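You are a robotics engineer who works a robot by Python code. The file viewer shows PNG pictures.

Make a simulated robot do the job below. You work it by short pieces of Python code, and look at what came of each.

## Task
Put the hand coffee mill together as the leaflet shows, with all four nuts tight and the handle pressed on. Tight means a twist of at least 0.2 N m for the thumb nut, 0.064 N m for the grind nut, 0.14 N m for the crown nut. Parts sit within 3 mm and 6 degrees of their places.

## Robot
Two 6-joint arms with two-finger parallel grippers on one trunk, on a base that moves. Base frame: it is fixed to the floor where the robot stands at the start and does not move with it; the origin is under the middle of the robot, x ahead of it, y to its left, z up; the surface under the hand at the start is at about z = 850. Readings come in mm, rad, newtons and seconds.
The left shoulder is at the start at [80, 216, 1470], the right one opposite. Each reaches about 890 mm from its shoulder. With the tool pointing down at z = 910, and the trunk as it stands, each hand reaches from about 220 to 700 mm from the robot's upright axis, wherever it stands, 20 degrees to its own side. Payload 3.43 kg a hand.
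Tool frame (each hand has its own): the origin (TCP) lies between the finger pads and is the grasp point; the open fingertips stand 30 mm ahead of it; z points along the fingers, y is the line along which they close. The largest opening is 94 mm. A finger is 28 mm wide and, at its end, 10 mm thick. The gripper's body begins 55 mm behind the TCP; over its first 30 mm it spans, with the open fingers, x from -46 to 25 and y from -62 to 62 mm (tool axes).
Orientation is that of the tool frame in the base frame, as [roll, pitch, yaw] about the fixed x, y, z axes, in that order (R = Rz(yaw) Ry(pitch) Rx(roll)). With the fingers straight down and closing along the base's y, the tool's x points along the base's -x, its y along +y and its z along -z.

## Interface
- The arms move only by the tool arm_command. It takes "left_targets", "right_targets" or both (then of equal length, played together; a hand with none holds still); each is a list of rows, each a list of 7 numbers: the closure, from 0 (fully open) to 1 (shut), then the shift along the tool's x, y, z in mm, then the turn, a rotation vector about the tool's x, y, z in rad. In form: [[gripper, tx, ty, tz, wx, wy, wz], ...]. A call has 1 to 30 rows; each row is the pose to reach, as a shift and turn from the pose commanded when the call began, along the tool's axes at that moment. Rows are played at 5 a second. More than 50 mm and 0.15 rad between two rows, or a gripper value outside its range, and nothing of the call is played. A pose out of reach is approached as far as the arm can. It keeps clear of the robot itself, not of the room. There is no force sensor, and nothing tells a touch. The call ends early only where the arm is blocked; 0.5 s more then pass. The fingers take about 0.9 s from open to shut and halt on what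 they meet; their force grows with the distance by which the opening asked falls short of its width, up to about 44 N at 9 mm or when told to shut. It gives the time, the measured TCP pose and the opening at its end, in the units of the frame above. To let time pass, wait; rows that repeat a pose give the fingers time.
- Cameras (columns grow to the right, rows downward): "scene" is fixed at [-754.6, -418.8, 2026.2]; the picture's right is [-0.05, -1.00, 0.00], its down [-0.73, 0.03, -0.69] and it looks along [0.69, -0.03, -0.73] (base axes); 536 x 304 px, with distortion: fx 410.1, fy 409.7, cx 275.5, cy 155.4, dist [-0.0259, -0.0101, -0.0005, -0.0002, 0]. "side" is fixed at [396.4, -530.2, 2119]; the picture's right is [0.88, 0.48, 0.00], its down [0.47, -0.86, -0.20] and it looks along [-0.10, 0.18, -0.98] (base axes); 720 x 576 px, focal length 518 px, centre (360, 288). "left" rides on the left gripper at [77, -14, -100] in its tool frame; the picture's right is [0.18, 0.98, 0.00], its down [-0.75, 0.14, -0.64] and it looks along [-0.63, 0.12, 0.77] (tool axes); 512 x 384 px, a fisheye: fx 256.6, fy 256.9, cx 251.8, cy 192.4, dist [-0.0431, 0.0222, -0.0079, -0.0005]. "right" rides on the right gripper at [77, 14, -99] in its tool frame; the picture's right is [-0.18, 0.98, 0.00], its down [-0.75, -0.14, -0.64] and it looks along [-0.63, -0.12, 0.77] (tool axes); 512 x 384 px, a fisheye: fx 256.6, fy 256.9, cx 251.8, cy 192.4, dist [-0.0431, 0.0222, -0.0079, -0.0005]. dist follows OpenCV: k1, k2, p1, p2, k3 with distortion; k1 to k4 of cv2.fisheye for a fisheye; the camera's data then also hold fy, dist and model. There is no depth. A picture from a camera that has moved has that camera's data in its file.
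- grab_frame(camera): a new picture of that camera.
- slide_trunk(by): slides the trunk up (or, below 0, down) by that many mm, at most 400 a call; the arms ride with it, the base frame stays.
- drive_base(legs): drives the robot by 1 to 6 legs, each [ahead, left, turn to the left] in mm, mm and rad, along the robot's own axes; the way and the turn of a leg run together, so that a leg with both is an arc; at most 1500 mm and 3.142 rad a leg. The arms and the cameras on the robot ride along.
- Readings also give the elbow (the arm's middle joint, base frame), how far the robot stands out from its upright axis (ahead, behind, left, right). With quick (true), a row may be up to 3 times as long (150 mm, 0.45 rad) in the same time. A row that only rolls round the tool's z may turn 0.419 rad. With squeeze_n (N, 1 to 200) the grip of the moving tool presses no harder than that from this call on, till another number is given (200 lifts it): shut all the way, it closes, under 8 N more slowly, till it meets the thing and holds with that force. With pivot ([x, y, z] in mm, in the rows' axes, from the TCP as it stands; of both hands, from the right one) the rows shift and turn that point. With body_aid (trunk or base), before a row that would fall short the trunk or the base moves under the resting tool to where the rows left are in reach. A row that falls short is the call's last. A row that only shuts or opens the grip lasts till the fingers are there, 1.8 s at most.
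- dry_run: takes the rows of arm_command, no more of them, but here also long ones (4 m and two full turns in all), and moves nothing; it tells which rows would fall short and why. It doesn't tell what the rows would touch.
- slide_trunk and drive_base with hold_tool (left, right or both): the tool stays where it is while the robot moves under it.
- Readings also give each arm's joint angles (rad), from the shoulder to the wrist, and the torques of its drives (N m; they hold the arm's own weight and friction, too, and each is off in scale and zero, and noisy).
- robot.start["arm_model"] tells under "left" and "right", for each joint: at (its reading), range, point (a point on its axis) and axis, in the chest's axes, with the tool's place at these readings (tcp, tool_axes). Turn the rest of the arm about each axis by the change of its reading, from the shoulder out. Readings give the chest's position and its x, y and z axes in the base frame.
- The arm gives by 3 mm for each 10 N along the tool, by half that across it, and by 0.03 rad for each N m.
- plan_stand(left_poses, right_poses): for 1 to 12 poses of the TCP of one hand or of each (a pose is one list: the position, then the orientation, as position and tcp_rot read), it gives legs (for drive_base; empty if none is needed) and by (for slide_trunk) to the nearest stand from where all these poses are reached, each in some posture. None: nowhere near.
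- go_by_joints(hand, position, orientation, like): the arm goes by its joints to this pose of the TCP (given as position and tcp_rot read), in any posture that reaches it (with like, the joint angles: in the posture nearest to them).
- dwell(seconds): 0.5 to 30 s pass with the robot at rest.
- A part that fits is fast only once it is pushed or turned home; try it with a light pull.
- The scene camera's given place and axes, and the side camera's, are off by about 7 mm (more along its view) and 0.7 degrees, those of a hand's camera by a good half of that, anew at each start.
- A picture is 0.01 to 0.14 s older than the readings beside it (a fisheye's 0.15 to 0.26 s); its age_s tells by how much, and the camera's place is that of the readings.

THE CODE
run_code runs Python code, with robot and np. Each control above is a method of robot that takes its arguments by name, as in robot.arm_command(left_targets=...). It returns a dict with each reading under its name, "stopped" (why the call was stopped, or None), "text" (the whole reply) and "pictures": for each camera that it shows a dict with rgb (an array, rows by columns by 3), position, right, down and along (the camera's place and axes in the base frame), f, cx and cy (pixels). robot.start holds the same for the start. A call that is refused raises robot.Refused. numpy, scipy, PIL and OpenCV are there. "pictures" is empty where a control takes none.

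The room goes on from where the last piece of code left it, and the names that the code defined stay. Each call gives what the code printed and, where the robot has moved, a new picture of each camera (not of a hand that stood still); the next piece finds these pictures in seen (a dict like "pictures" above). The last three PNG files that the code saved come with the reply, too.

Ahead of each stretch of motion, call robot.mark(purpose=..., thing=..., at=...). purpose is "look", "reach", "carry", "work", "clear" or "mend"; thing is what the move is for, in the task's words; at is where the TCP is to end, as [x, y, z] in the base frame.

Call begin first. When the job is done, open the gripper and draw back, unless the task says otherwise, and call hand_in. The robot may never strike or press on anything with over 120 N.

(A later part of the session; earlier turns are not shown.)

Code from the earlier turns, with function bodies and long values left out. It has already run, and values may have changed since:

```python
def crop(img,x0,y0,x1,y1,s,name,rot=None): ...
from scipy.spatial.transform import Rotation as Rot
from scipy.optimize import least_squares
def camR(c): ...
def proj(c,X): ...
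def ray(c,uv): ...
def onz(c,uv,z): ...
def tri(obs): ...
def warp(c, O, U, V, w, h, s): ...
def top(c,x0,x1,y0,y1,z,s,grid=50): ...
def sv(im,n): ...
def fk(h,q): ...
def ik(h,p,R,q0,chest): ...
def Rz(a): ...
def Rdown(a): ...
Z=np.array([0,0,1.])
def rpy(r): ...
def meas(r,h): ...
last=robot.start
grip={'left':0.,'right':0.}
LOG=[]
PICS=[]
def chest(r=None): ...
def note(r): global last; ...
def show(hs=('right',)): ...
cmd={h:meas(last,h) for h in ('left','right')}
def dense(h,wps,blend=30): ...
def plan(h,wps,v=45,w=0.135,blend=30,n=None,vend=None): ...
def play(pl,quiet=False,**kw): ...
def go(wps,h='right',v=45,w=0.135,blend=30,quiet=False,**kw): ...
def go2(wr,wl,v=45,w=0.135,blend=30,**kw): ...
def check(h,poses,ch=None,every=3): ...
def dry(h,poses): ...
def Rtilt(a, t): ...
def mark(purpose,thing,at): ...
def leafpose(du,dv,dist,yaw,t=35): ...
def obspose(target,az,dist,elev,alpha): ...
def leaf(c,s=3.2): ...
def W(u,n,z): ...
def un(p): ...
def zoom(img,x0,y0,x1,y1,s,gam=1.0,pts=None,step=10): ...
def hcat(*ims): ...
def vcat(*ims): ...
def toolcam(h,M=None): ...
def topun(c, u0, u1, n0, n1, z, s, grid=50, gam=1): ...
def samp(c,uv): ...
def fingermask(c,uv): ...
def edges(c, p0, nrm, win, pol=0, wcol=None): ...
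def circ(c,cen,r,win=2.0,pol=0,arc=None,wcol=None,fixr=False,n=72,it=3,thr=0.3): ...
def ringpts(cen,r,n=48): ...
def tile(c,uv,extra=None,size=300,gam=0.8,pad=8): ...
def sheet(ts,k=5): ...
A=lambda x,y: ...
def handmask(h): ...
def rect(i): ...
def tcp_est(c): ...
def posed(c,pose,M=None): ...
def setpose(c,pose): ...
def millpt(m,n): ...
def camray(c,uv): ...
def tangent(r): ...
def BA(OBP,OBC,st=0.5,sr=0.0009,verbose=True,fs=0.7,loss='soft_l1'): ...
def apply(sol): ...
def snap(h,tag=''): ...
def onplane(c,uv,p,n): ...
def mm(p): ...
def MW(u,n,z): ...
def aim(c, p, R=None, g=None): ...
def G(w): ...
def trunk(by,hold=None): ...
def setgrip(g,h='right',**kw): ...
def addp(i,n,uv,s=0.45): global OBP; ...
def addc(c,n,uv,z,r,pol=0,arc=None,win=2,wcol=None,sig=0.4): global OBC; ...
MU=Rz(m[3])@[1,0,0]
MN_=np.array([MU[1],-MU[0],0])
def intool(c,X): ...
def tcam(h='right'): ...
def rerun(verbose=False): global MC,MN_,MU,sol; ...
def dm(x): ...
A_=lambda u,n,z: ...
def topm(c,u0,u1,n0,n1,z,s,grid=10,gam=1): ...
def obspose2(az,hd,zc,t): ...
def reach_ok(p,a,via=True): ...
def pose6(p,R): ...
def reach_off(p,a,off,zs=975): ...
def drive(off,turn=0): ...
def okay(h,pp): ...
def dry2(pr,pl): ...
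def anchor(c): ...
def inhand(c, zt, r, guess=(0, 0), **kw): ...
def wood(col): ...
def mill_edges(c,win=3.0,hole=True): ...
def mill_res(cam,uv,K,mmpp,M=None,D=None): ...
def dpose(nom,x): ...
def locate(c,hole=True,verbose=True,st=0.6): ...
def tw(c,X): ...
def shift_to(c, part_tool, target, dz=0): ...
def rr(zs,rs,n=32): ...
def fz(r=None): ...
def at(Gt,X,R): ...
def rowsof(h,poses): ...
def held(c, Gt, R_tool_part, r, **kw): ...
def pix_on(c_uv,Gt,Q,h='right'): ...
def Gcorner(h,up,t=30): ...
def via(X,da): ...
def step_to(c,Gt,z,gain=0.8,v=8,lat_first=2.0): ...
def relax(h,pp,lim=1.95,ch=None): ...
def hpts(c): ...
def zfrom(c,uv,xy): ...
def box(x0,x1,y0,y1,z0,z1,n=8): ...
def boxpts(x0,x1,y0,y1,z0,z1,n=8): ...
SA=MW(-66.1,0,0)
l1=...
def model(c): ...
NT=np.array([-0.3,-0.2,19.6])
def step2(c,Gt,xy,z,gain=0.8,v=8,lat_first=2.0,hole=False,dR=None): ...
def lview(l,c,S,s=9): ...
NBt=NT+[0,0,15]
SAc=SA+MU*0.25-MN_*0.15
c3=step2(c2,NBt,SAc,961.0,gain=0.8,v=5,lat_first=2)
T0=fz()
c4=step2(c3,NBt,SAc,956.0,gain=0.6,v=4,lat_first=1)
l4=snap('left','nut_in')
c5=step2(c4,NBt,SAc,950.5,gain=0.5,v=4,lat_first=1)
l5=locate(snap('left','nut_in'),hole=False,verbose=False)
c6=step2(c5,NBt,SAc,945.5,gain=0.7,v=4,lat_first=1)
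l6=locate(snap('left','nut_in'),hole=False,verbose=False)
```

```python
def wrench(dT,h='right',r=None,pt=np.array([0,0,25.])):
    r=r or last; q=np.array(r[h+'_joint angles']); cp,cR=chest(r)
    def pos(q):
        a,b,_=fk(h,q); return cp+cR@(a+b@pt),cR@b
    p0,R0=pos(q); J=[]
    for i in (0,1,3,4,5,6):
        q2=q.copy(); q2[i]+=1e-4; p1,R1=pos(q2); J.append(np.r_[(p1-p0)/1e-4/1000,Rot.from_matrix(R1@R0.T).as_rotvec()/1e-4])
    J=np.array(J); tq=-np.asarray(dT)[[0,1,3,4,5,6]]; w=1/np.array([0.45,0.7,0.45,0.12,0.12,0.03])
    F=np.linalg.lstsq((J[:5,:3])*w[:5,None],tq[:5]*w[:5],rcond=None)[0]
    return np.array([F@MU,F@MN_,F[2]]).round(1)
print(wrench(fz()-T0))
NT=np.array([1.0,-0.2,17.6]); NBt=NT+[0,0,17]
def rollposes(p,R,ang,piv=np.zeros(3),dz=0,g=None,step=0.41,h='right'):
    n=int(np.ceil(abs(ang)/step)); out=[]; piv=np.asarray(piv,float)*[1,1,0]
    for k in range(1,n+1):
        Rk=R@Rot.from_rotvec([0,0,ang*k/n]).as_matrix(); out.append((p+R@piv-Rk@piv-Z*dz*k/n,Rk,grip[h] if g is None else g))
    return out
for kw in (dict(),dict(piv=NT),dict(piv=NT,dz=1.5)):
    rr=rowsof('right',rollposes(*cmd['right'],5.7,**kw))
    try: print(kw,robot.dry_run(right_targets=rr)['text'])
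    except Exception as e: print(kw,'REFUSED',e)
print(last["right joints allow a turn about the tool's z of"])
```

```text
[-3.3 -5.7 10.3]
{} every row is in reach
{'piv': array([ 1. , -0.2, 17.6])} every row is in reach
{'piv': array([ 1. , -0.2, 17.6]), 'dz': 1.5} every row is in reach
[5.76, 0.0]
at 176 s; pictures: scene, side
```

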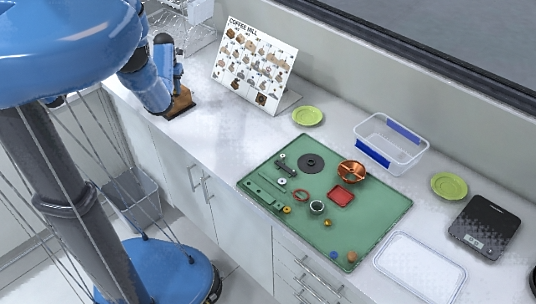

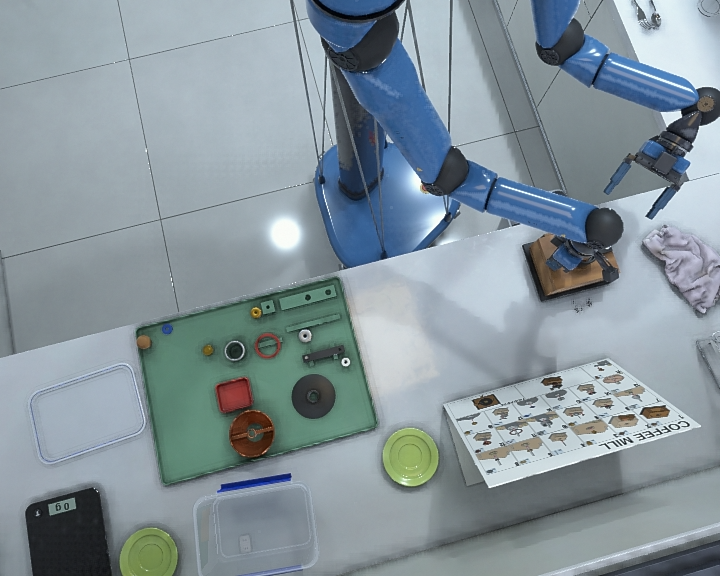

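```python
p0,R0=cmd['right']; p1=p0-MU*0.5-MN_*0.9+Z*1.0
mark('work','thumb nut',p1)
pp=[(p1,R0@Rot.from_rotvec([0,0,0.1]).as_matrix(),1.0)]
pp+=rollposes(p1,pp[0][1],5.55,piv=NT,dz=0.8)
try:
    play({'right':pp})
    c7=locate(snap('right','nut_s1'),hole=False); l7=locate(snap('left','nut_s1'),hole=False,verbose=False)
    print(mm(tw(c7,NBt)),mm(tcp_est(c7)[0]+c7['pose'][1]@NBt),mm(cmd['right'][0]+cmd['right'][1]@NBt),fz()-T0,wrench(fz()-T0))
    sv(hcat(lview(l7,c7,SA),zoom(c7['rgb'],215,100,290,190,6,0.7,[proj(c7,ringpts(tw(c7,NT),3.3,12))])),'a.png')
except robot.Refused as e: print('REFUSED',e)
```

```text
right t 179.7 p [649.  -41.8 984. ] err [-2.38  3.55  3.34] rot err [-0.15  0.25  0.36] w 23.5 q [-0.34  0.43  0.    1.35  0.   -1.79  2.78] chest z 1469.3 stop None
130 right dp [-0.52  0.15 -1.03] dr [ 0.01 -0.    0.12] n [ 3 15 20 39  0] med [0.53, 0.02, -0.01, -0.07, None] mad 0.47
[-65.26  -0.7  947.92] [-64.98  -0.23 948.95] [-65.4    2.84 946.06] [-0.07 -2.43  0.06 -1.9  -0.14  0.9   0.02] [-2.7 -2.8  8.6]
at 180 s; pictures: scene, right, side, a.png
```

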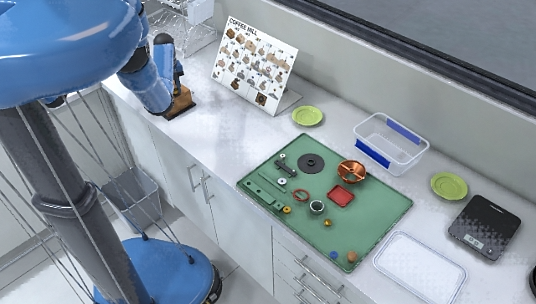

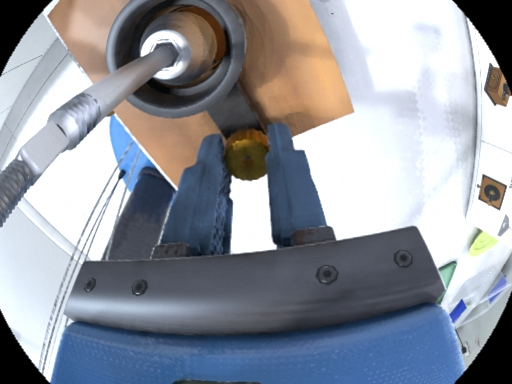

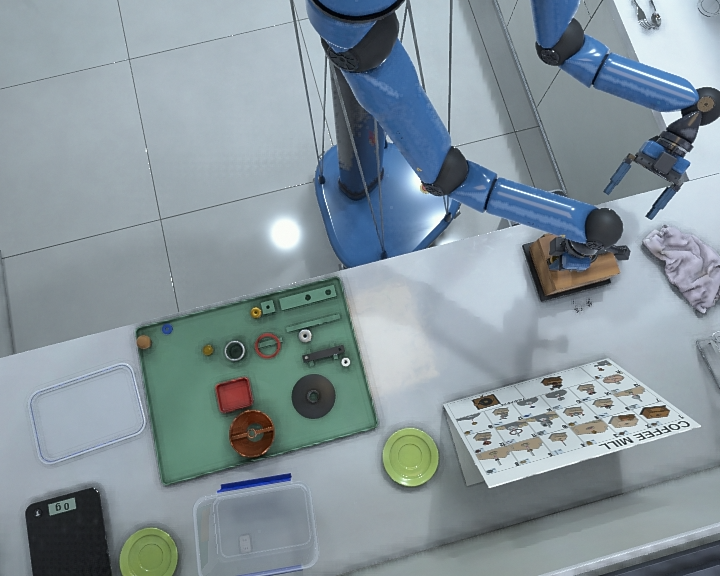

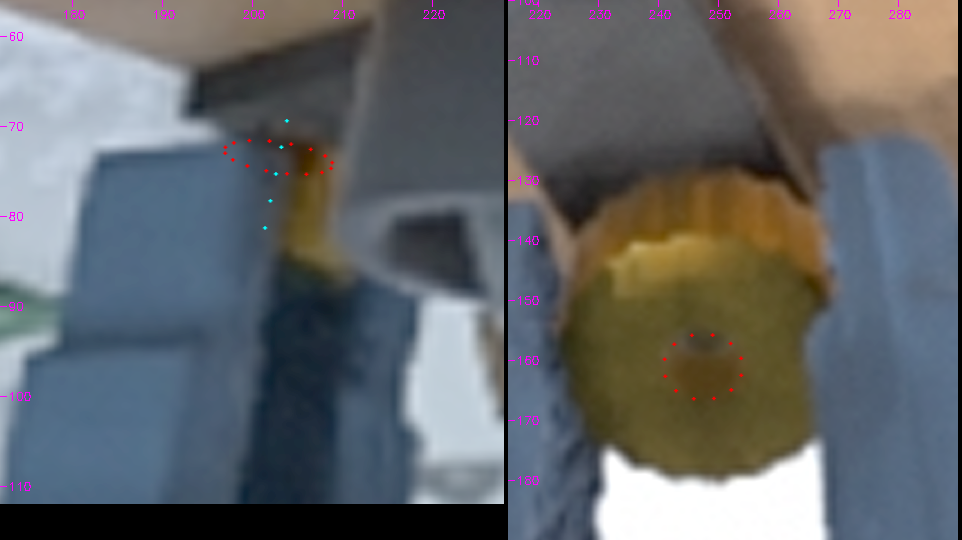

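```python
pC=c5['cmd'][0].copy()      # command that centres the roll axis on the stud; tips at about 955
Rs=c5['cmd'][1].copy()
def windback(ang,pTo,gopen,h='right'):
    p0,R0=cmd[h]; n=int(np.ceil(ang/0.41)); out=[(p0,R0,gopen)]
    for k in range(1,n+1):
        out.append((p0+(pTo-p0)*min(1,k/6),R0@Rot.from_rotvec([0,0,-ang*k/n]).as_matrix(),gopen))
    return out
play({'right':windback(5.62,pC,G(31.5))})
c8=locate(snap('right','nut_open1'),hole=False); l8=locate(snap('left','nut_open1'),hole=False,verbose=False)
print(mm(c8['pose'][0]),mm(tcp_est(c8)[0]),mm(cmd['right'][0]))
T0=fz(); print(T0)
def nutz(c,S,z0,r=12.8):
    # height of the nut's top from its outline, the nut being on the stud's axis
    o=circ(c,S+Z*z0,3.2,1.5); 
    d=o['c']-c['position']; t=((S-c['position'])[:2]@d[:2])/(d[:2]@d[:2]); X=c['position']+d*t
    return X,o
X,o=nutz(c8,SA,965.5); print(mm(X),o['r'],o['rms'])
sv(hcat(lview(l8,c8,SA),zoom(c8['rgb'],215,100,290,190,6,0.7,[o['uv'],proj(c8,ringpts(X,12.8,24))])),'a.png')
```

```text
right t 183.6 p [649.4 -42.9 983.8] err [-2.02  1.73 -1.61] rot err [-0.06 -0.1   0.2 ] w 31.5 q [-0.34  0.43  0.    1.36  0.   -1.79 -2.84] chest z 1469.4 stop None
132 right dp [-0.18  0.08  0.39] dr [ 0.03  0.01 -0.15] n [34 28 18  5  0] med [-0.2, 0.38, 0.12, 1.95, None] mad 0.73
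[-66.45   0.32 984.33] [-66.37   0.5  983.94] [-65.89   2.21 985.41]
[ 0.46 16.34 -0.04  6.62  0.03 -0.09  0.03]
[-65.85  -0.1  967.11] 3.5454052297679883 0.14173780951212636
at 184 s; pictures: scene, right, side, a.png
```

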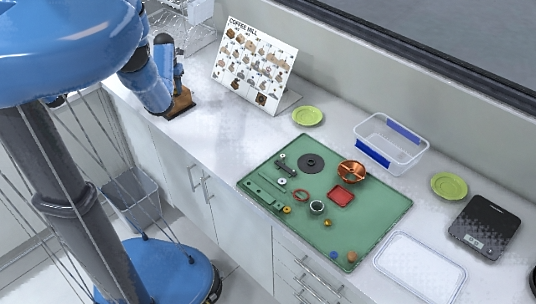

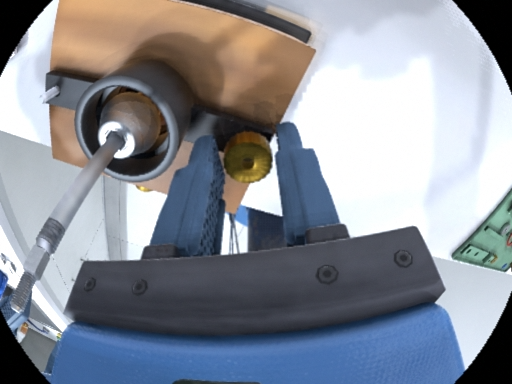

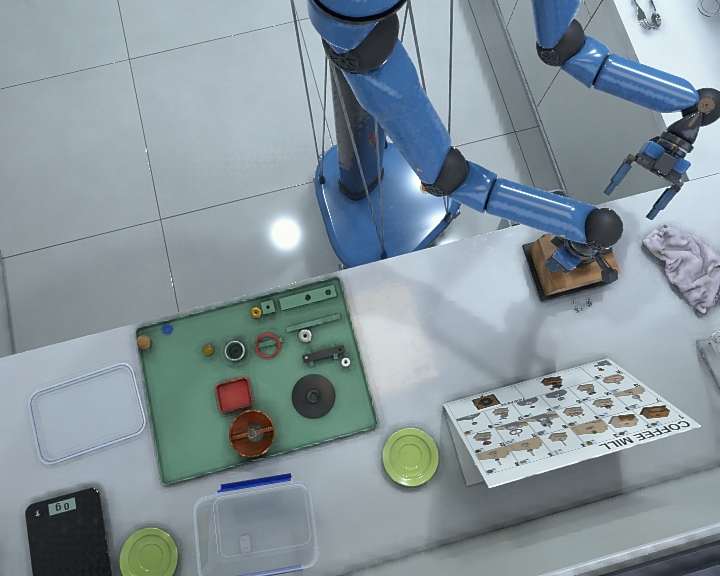

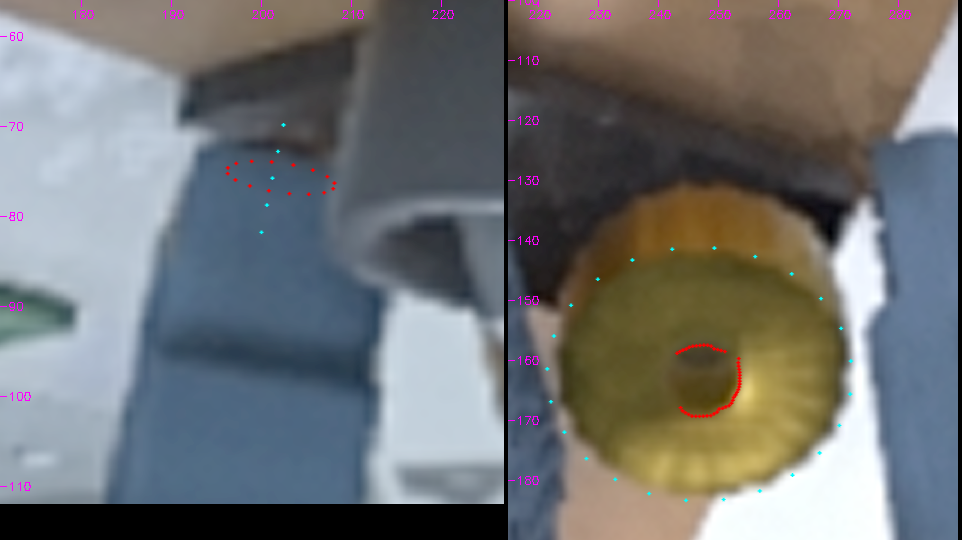

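```python
def stroke(ang,push=0,dz=0,sq=None,h='right',piv=np.zeros(3)):
    p0,R0=cmd[h]; pp=[(p0,R0,1.0)]
    rr=rollposes(p0,R0,ang,piv=piv,dz=dz,g=1.0,h=h)
    pp+=[(p-Z*push*min(1,(k+1)/2),R,g) for k,(p,R,g) in enumerate(rr)]
    return play({h:pp},quiet=True,**({'squeeze_n':sq} if sq else {}))
r=stroke(5.62,push=1.5,dz=0.5,sq=16)
print('w',last['right_width'],'z',last['right_position'],'dT',(fz()-T0).round(2),wrench(fz()-T0))
c9=snap('right','nut_s2'); l9=locate(snap('left','nut_s2'),hole=False,verbose=False)
sv(hcat(zoom(l7['rgb'],180,55,230,105,8,0.5),zoom(l9['rgb'],180,55,230,105,8,0.5)),'a.png')
sv(hcat(zoom(c7['rgb'],200,80,300,190,5,0.7),zoom(c9['rgb'],200,80,300,190,5,0.7)),'b.png')
```

```text
w 23.8 z [651.2, -42.5, 983.0] dT [ 1.17 -0.21 -0.04  0.04 -0.55  0.18 -0.08] [ 0.9 -2.4  0.8]
at 188 s; pictures: scene, right, side, a.png, b.png
```

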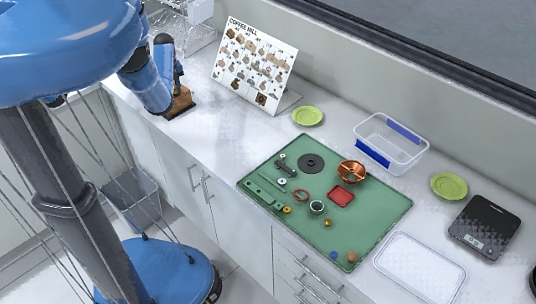

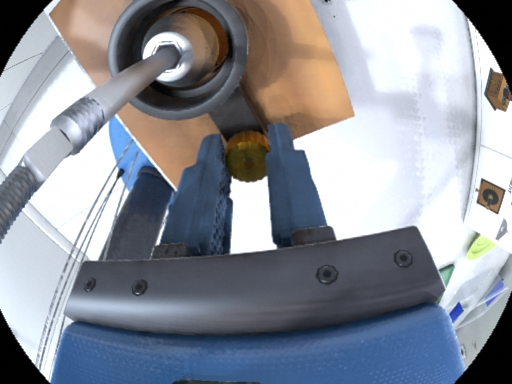

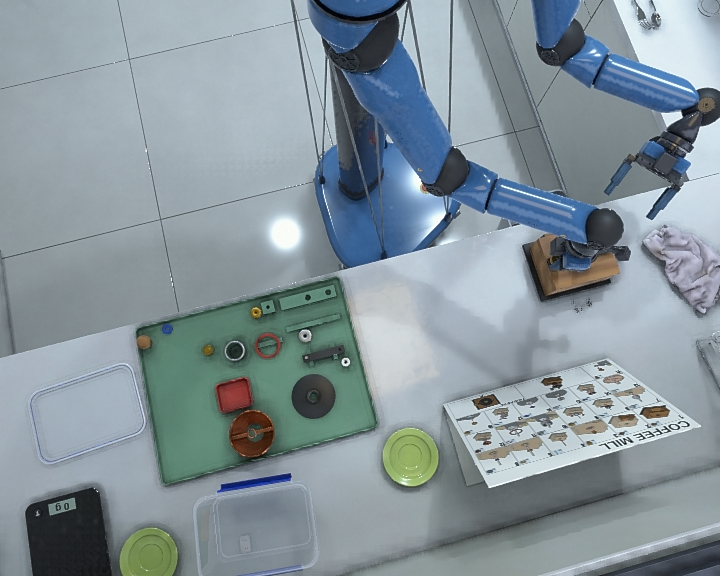

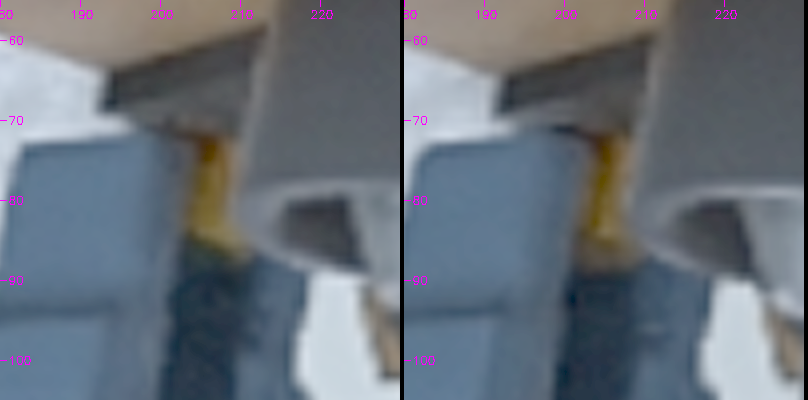

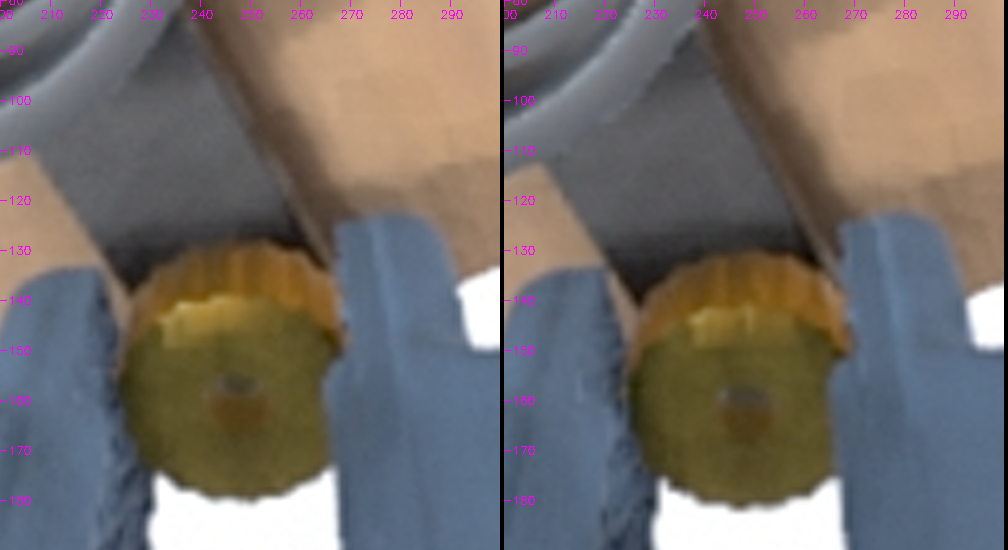

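```python
pC2=pC-Z*1.0+MU*0.1-MN_*0.2
def cycle(pTo,ang=5.62,sq=8,dz=0.8,gopen=G(31.5),h='right'):
    pp=windback(ang,pTo,gopen,h); p,R,_=pp[-1]
    pp+=[(p,R,1.0)]+rollposes(p,R,ang,dz=dz,g=1.0,h=h)
    r=play({h:pp},quiet=True,squeeze_n=sq)
    print('t',r['time'],'w',r[h+'_width'],'p',mm(np.array(r[h+'_position'])).round(1),'q6',r[h+'_joint angles'][6],'dT',(fz()-T0).round(2),wrench(fz()-T0))
cycle(pC2)
c10=snap('right','nut_s3'); l10=locate(snap('left','nut_s3'),hole=False,verbose=False)
mk=lambda l:[proj(l,np.array([SA+Z*z+(l['position']-SA)*[1,1,0]/np.linalg.norm((l['position']-SA)[:2])*12.8+np.cross(Z,(l['position']-SA)/300)*4 for z in range(942,970,4)]))]
sv(hcat(zoom(l9['rgb'],180,55,230,105,8,0.5,mk(l9)),zoom(l10['rgb'],180,55,230,105,8,0.5,mk(l10))),'a.png')
sv(hcat(zoom(c9['rgb'],200,80,300,190,5,0.7),zoom(c10['rgb'],200,80,300,190,5,0.7)),'b.png')
```

```text
t 195.9 w 23.6 p [-64.1   1.8 980.7] q6 2.789 dT [ 0.98 -1.43 -0.08  0.07 -0.44 -0.35  0.  ] [ 2.5 -0.5  0. ]
at 196 s; pictures: scene, side, a.png, b.png
```

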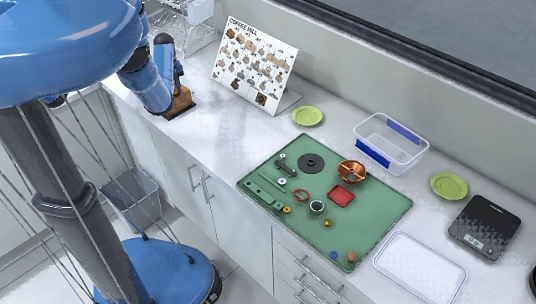

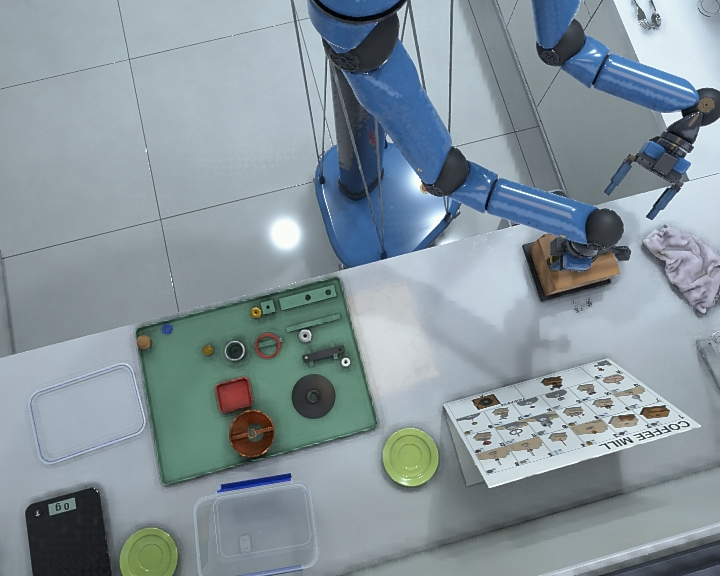

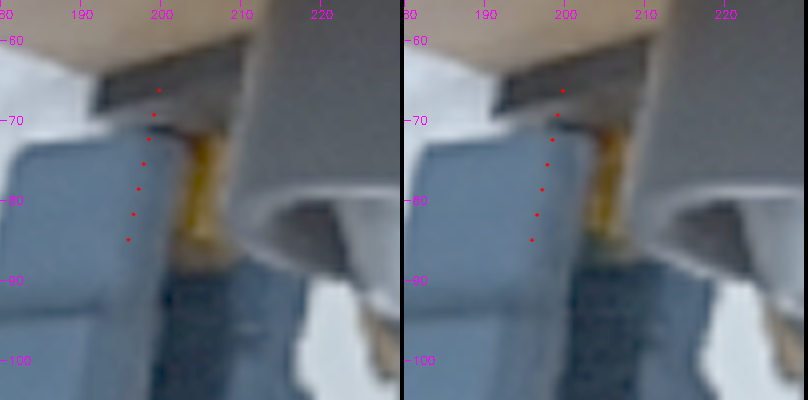

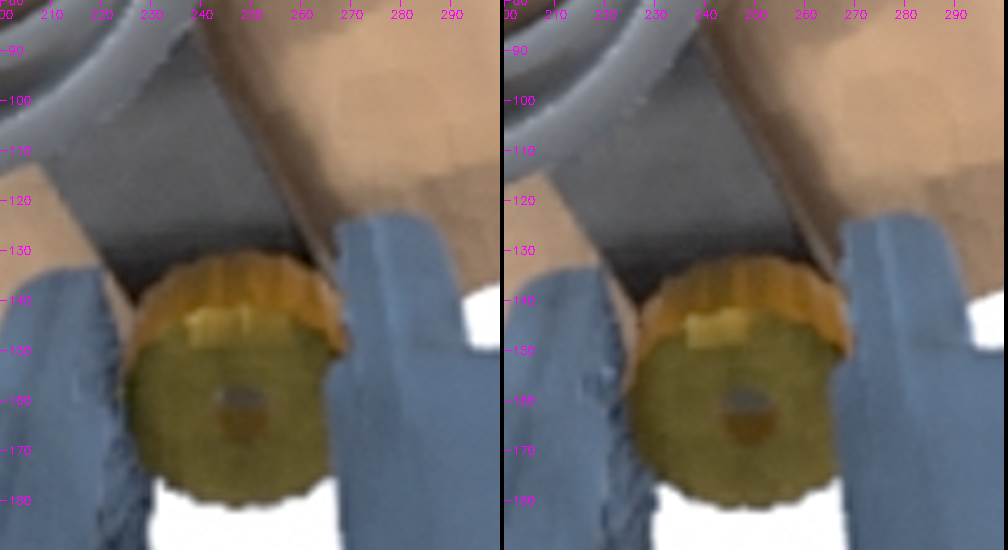

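```python
pC2=pC-Z*0.3+MU*0.3-MN_*0.2
ims=[zoom(c10['rgb'],220,120,280,190,4,0.7,step=0)]; lm=[zoom(l10['rgb'],185,58,220,95,7,0.5,step=0)]
for k in range(2):
    cycle(pC2)
    c11=snap('right','nut_s'); l11=snap('left','nut_s')
    ims.append(zoom(c11['rgb'],220,120,280,190,4,0.7,step=0)); lm.append(zoom(l11['rgb'],185,58,220,95,7,0.5,step=0))
    if abs(fz()[6])>0.09: break
sv(vcat(hcat(*ims),hcat(*lm)),'a.png')
```

```text
t 203.7 w 23.5 p [-66.9   0.9 981.6] q6 2.787 dT [ 0.58  1.62 -0.05  0.71 -0.12  0.23 -0.02] [-0.4 -1.2 -1.9]
t 212.3 w 24.6 p [-67.5   0.8 981.7] q6 2.784 dT [ 1.17  2.28 -0.09  0.99 -0.33  0.69  0.  ] [-1.3 -3.2 -1.4]
at 212 s; pictures: scene, side, a.png
```

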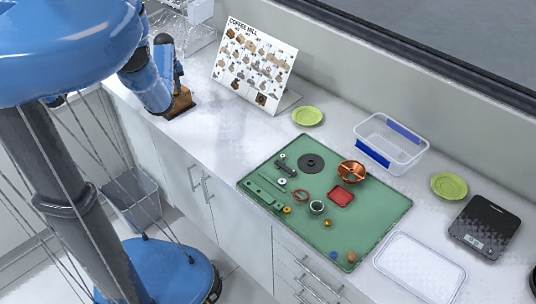

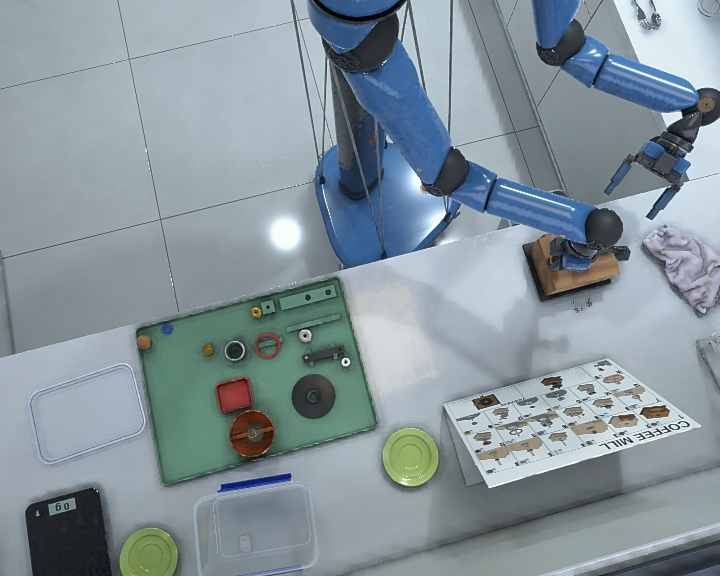

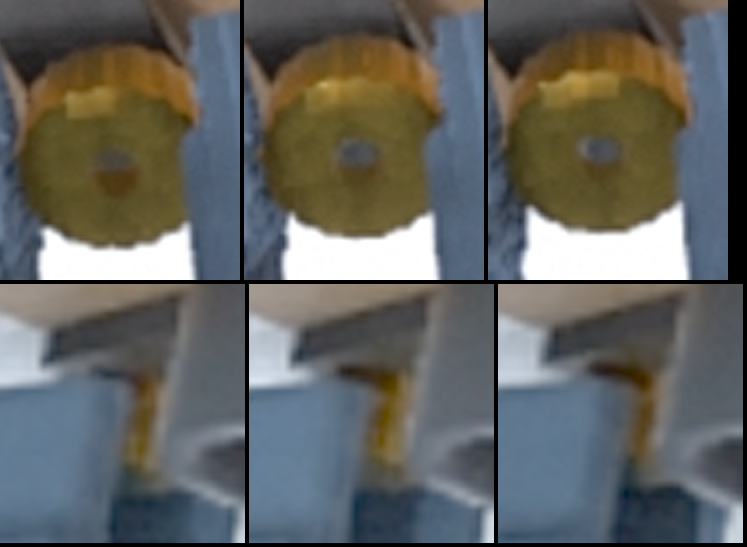

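```python
pC2=pC-Z*0.8+MU*0.15-MN_*0.45
for k in range(2):
    cycle(pC2)
    c11=snap('right','nut_s'); l11=snap('left','nut_s')
    ims.append(zoom(c11['rgb'],220,120,280,190,4,0.7,step=0)); lm.append(zoom(l11['rgb'],185,58,220,95,7,0.5,step=0))
    if abs(fz()[6])>0.08: break
sv(vcat(hcat(*ims),hcat(*lm)),'a.png')
```

```text
t 221.4 w 24.0 p [-65.5  -0.1 981.1] q6 2.787 dT [-0.11 -0.27 -0.01  0.54 -0.14  0.13 -0.07] [-0.1 -0.6 -0.2]
t 230.1 w 24.5 p [-65.5  -0.1 981.3] q6 2.793 dT [ 0.28  1.13 -0.11  0.19 -0.29  0.6  -0.13] [-1.3 -2.5  0.7]
at 230 s; pictures: scene, side, a.png
```

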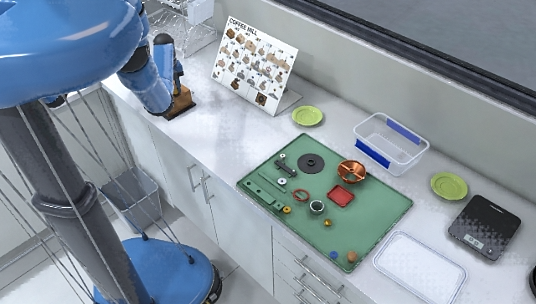

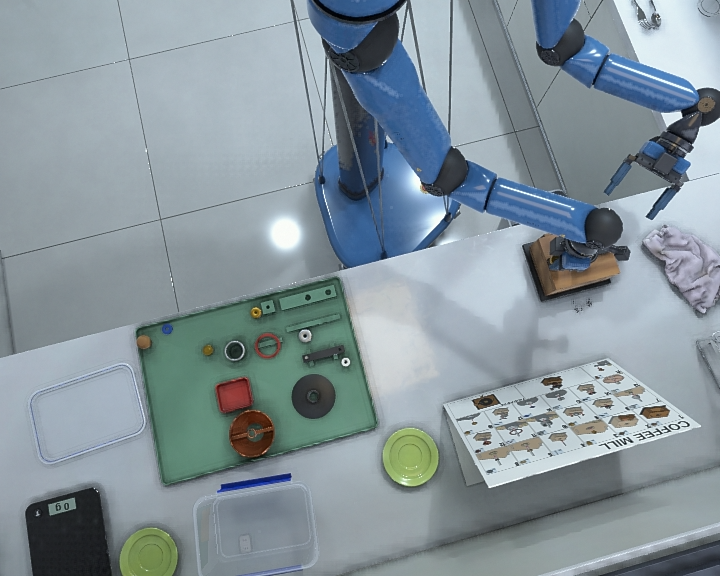

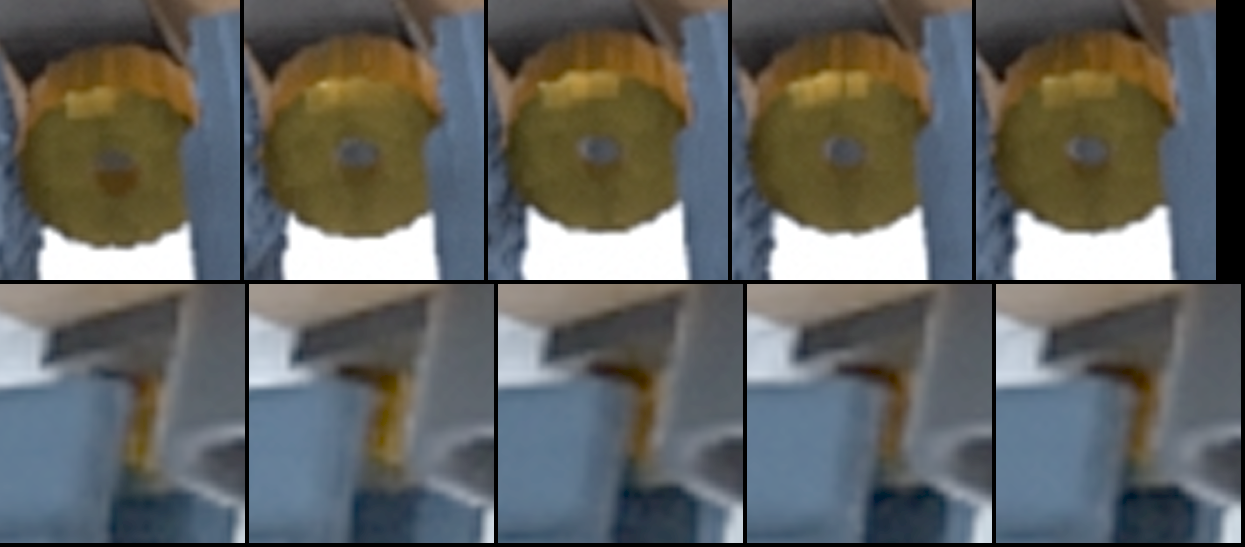

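```python
print([ (r['time'],r['right_joint torques'][6]) for r in LOG[-14:]] if isinstance(LOG[0],dict) else LOG[-3:])
c11=locate(c11,hole=False); l11=locate(l11,hole=False)
ol=circ(c11,SA+Z*961,12.8,1.8,wcol=np.array([1,1,1.]),arc=[(190,260)],fixr=True) if False else None
for z in (961.5,):
    a=zoom(c11['rgb'],215,115,285,190,10,0.6,[proj(c11,ringpts(SA+Z*z,12.8,24)),proj(c11,ringpts(SA+Z*959.2,2.5,12)),proj(c11,ringpts(SA+Z*z,3.3,12)),proj(c11,ringpts(SA+Z*(z-12),12.8,24))])
b=zoom(l11['rgb'],185,55,225,95,16,0.45,mk(l11)+[proj(l11,ringpts(SA+Z*942,7.5,16))])
sv(hcat(a,b),'a.png')
sv(zoom(c11['rgb'],40,0,370,200,3.5,0.8,model(c11)+[c11['medges'][0]]),'b.png')
```

```text
[(172.2, 0.05), (173.1, 0.03), (174.0, 0.02), (174.8, 0.02), (175.6, -0.01), (176.2, 0.01), (179.7, 0.04), (183.6, 0.03), (187.8, -0.05), (195.9, 0.03), (203.7, 0.01), (212.3, 0.03), (221.4, -0.04), (230.1, -0.1)]
144 right dp [-0.1   0.04  0.41] dr [-0.02  0.02 -0.08] n [ 5 15 20 33  0] med [-1.81, -0.11, 0.06, 0.05, None] mad 0.20
145 left dp [ 1.11 -1.51 -0.24] dr [ 0.04  0.11 -0.01] n [39 17 27 47  0] med [0.05, -0.17, 0.33, 0.3, None] mad 0.26
at 230 s; pictures: a.png, b.png
```

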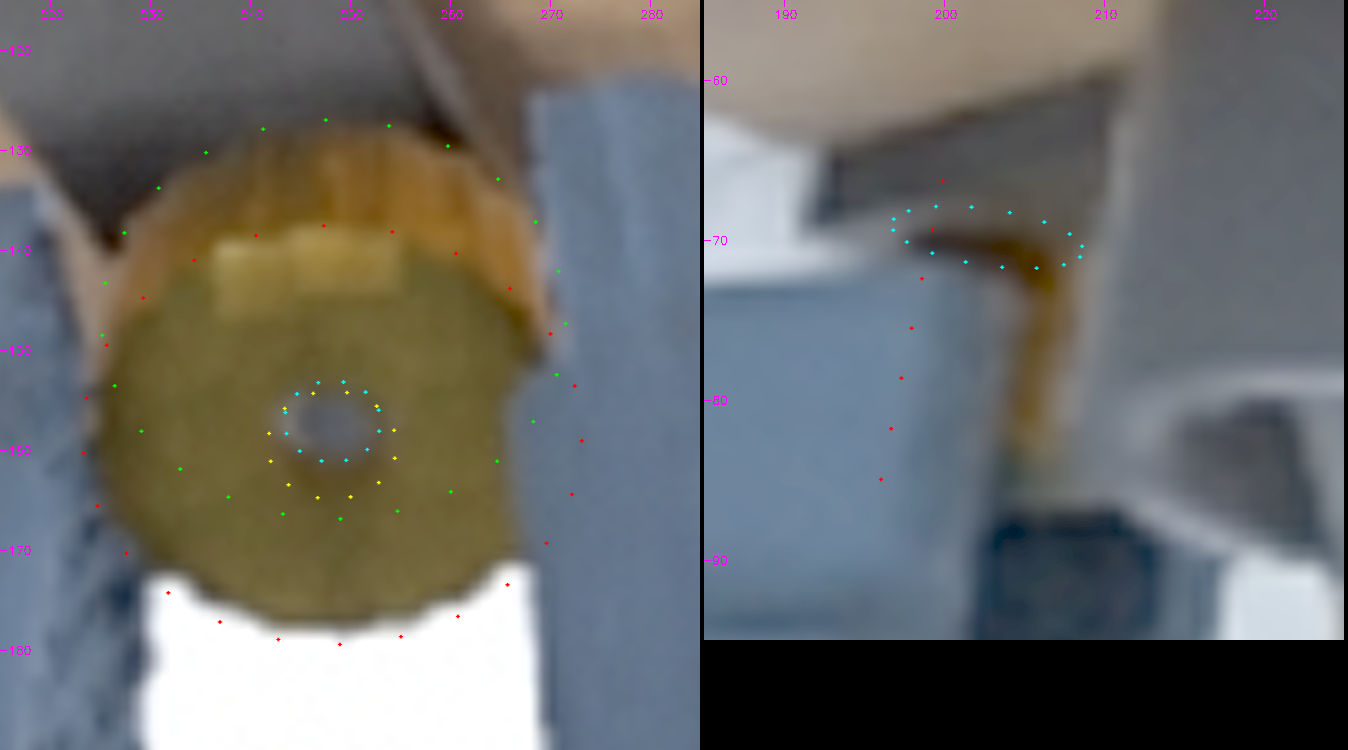

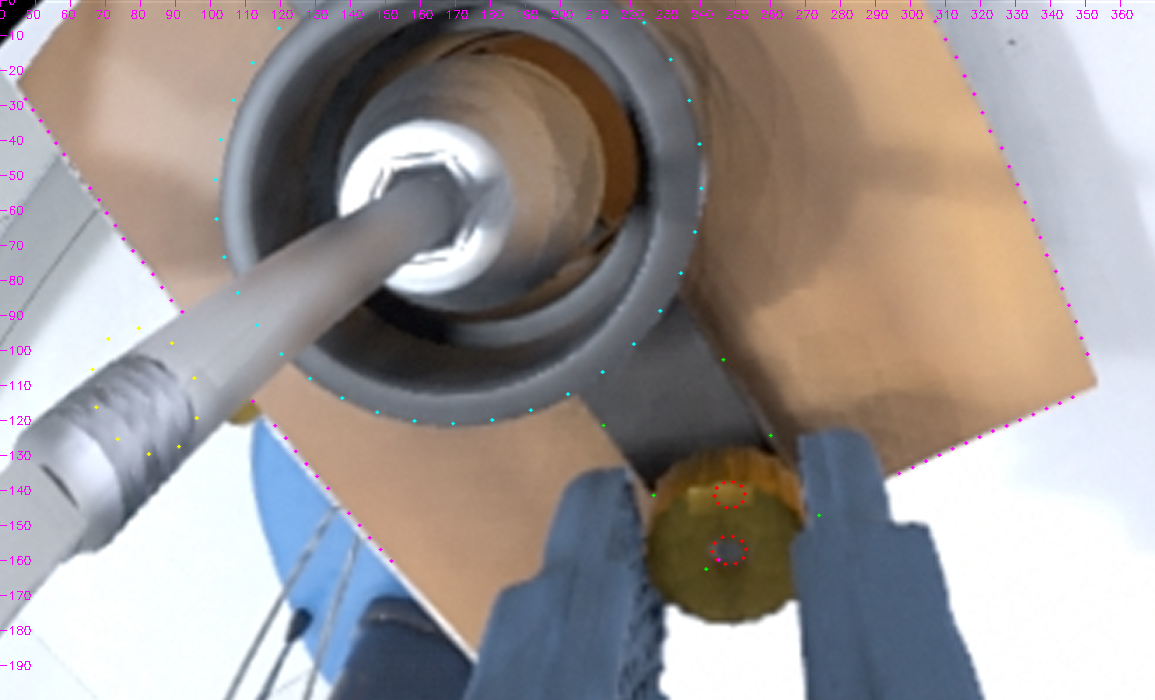

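```python
pT=pC-Z*1.8+MU*0.15-MN_*0.45
pp=windback(1.45,pT,G(31.5)); pp[-1]=(pT,pp[-1][1],pp[-1][2]); pp+=[(pT,pp[-1][1],1.0)]
play({'right':pp},squeeze_n=25)
Ta=fz(); print(Ta)
ca=locate(snap('right','nut_t0'),hole=False); la=snap('left','nut_t0')
play({'right':rollposes(*cmd['right'],0.15,g=1.0,step=0.08)})
print(fz(),last['right_width'])
cb=locate(snap('right','nut_t1'),hole=False)
sv(hcat(zoom(ca['rgb'],215,115,285,190,6,0.6),zoom(cb['rgb'],215,115,285,190,6,0.6),zoom(la['rgb'],185,55,225,95,11,0.45,mk(l11))),'a.png')
```

```text
right t 233.2 p [650.5 -42.9 981.6] err [-0.72  1.3  -2.01] rot err [ 0.06 -0.02  0.19] w 23.6 q [-0.34  0.43  0.    1.36  0.   -1.79  1.33] chest z 1468.0 stop None
[ 0.13 16.69 -0.23  6.29 -0.05  0.16  0.02]
146 right dp [-0.49 -0.44  1.06] dr [ 0.01 -0.01  0.01] n [20 22 36 16  0] med [-0.05, -0.06, 0.03, 0.02, None] mad 0.10
right t 233.9 p [650.4 -42.9 981.6] err [-0.82  1.3  -2.01] rot err [ 0.13 -0.07  0.76] w 23.6 q [-0.34  0.43  0.    1.36  0.   -1.79  1.47] chest z 1468.1 stop None
[ 0.28 15.36 -0.03  6.01 -0.05  0.24  0.33] 23.6
148 right dp [ 0.16  0.61 -0.1 ] dr [0.02 0.03 0.17] n [17 20 38 17  0] med [-0.56, -3.17, 0.91, 0.63, None] mad 1.06
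at 234 s; pictures: scene, right, side, a.png
```

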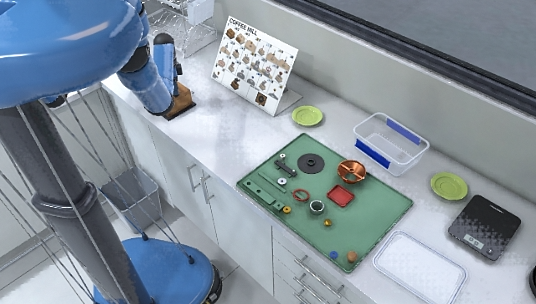

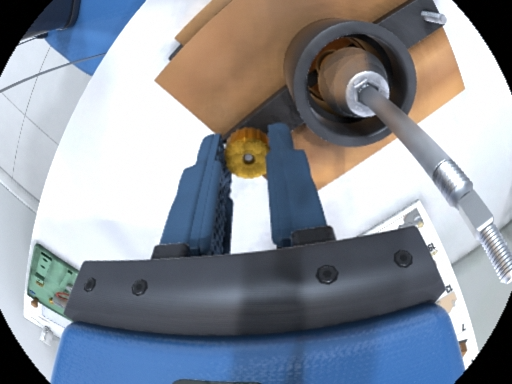

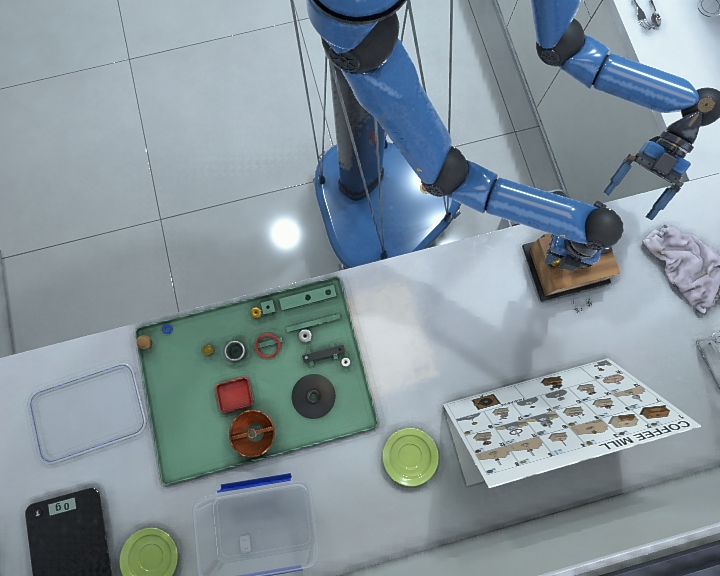

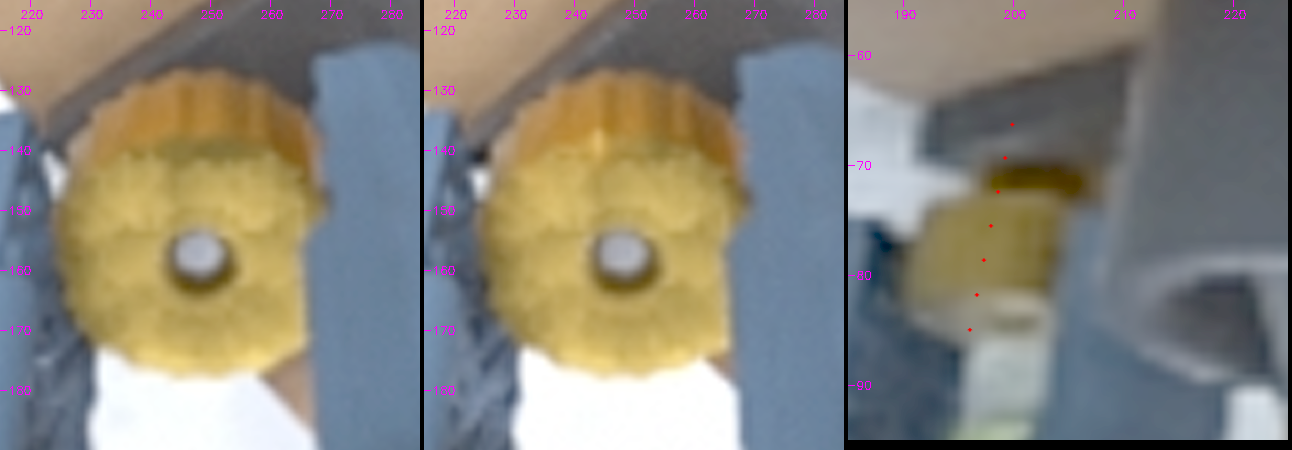

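```python
cb=snap('right','nut_t1b'); lb=locate(snap('left','nut_t1b'),hole=False)
def fit_free(c,x0=None,sr=0.03):
    nom=tcp_est(c); x=np.zeros(6) if x0 is None else x0; setpose(c,dpose(nom,x))
    for win in (6,3.5,2.2):
        uv,K,mp=mill_edges(c,win,False)
        f=lambda x: np.r_[mill_res(posed(c,dpose(nom,x)),uv,K,mp)/0.6,x[:3]/1.0,x[3:5]/200/0.0015,x[5]/200/sr]
        rho=lambda x: (lambda r: np.r_[np.sign(r[:-6])*np.sqrt(np.log1p(r[:-6]**2)),r[-6:]])(f(x))
        x=least_squares(rho,x).x; setpose(c,dpose(nom,x))
    r=f(x)[:-6]*0.6; print('dp',x[:3].round(2),'dr',np.degrees(x[3:]/200).round(2),'mad %.2f'%np.median(np.abs(r)),np.bincount(K,minlength=4)); return c
fit_free(cb)
E=np.array([MW(u,n,z) for u in (77,-77,-45) for n in (-11,11) for z in (935.7,942.2)])
sv(hcat(zoom(lb['rgb'],185,55,225,95,16,0.5,[proj(lb,E),proj(lb,ringpts(SA+Z*942.2,6.3,16)),proj(lb,ringpts(SA+Z*961,12.2,20))]),zoom(lb['rgb'],270,35,315,75,13,0.5,[proj(lb,E)])),'a.png')
```

```text
150 left dp [ 1.14 -1.98 -0.36] dr [ 0.07  0.11 -0.  ] n [37 19 27 47  0] med [0.06, -0.09, 0.46, 0.25, None] mad 0.23
dp [ 0.01 -0.57 -0.  ] dr [ 0.03 -0.    1.8 ] mad 0.10 [18 19 37 17]
at 234 s; pictures: a.png
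```

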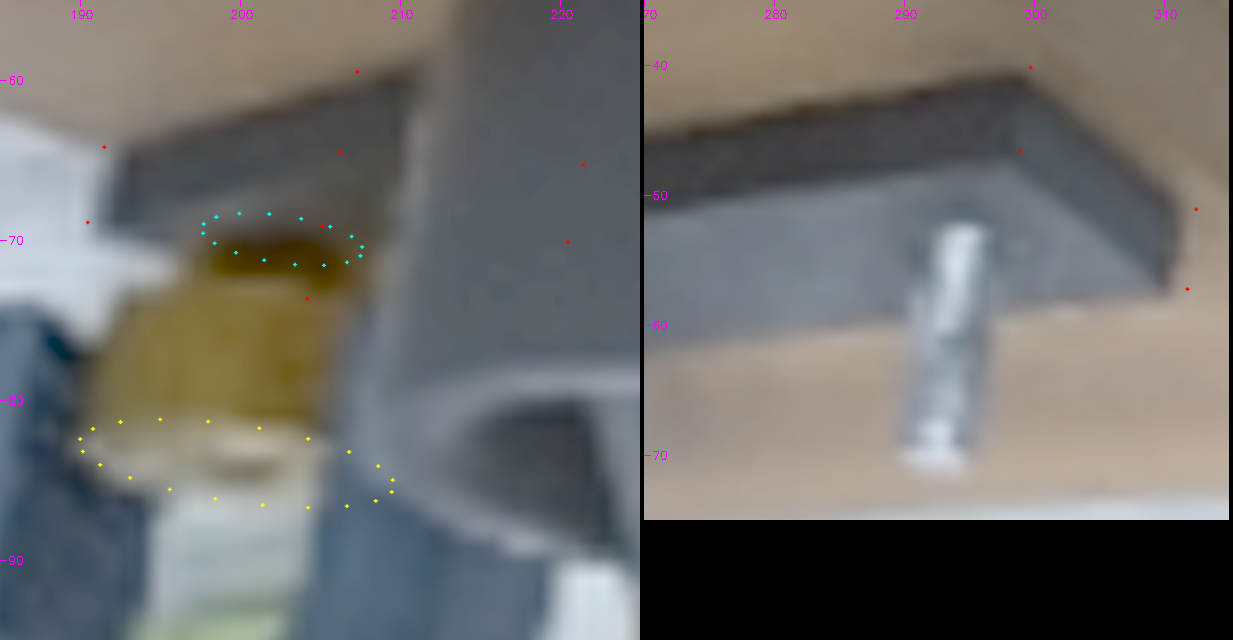

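```python
play({'right':rollposes(*cmd['right'],0.07,g=1.0,step=0.04)})
print(fz(),last['right_width'])
lb=locate(snap('left','nut_t2'),hole=False)
```

```text
right t 234.7 p [650.4 -42.9 981.6] err [-0.82  1.3  -2.01] rot err [-0.01  0.09  0.7 ] w 23.6 q [-0.34  0.43  0.    1.36  0.   -1.79  1.55] chest z 1468.0 stop None
[ 0.29 16.   -0.13  6.91 -0.1   0.16  0.36] 23.6
151 left dp [ 0.82 -1.81 -0.18] dr [ 0.05  0.1  -0.02] n [38 19 27 47  0] med [0.03, -0.18, 0.36, 0.24, None] mad 0.24
at 235 s; pictures: scene, right, side
```

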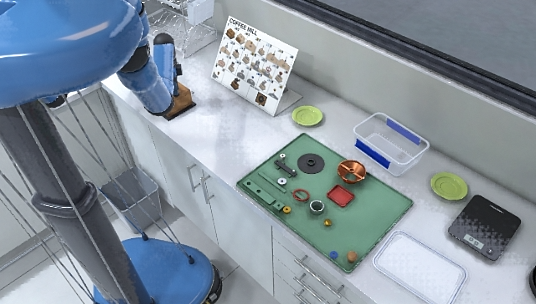

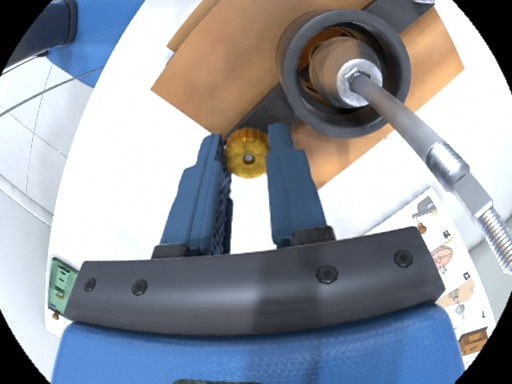

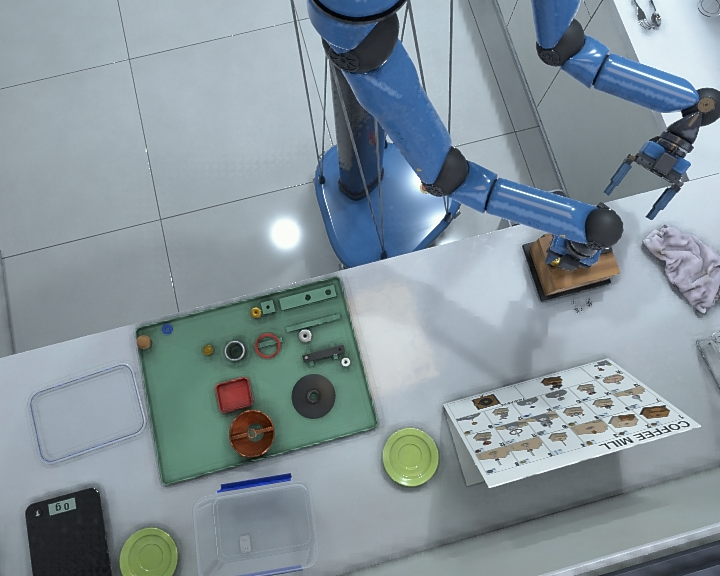

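```python
sv(hcat(topun(PICS[44],-320,-200,350,470,862,4.5,grid=20,gam=0.8),topun(PICS[13],-320,-200,350,470,862,4.5,grid=20,gam=0.8)),'a.png')
sv(hcat(topun(PICS[43],-320,-200,350,470,869,4.5,grid=20,gam=0.8),topun(PICS[59],-320,-200,350,470,869,4.5,grid=20,gam=0.8)),'b.png')
for i in (44,13,43,59): print(un(PICS[i]['position']))
```

```text
[-223.73  328.23 1047.15]
[-220.34  559.43 1065.26]
[-222.68  369.85 1059.61]
[-79.95 480.17 999.81]
at 235 s; pictures: a.png, b.png
```

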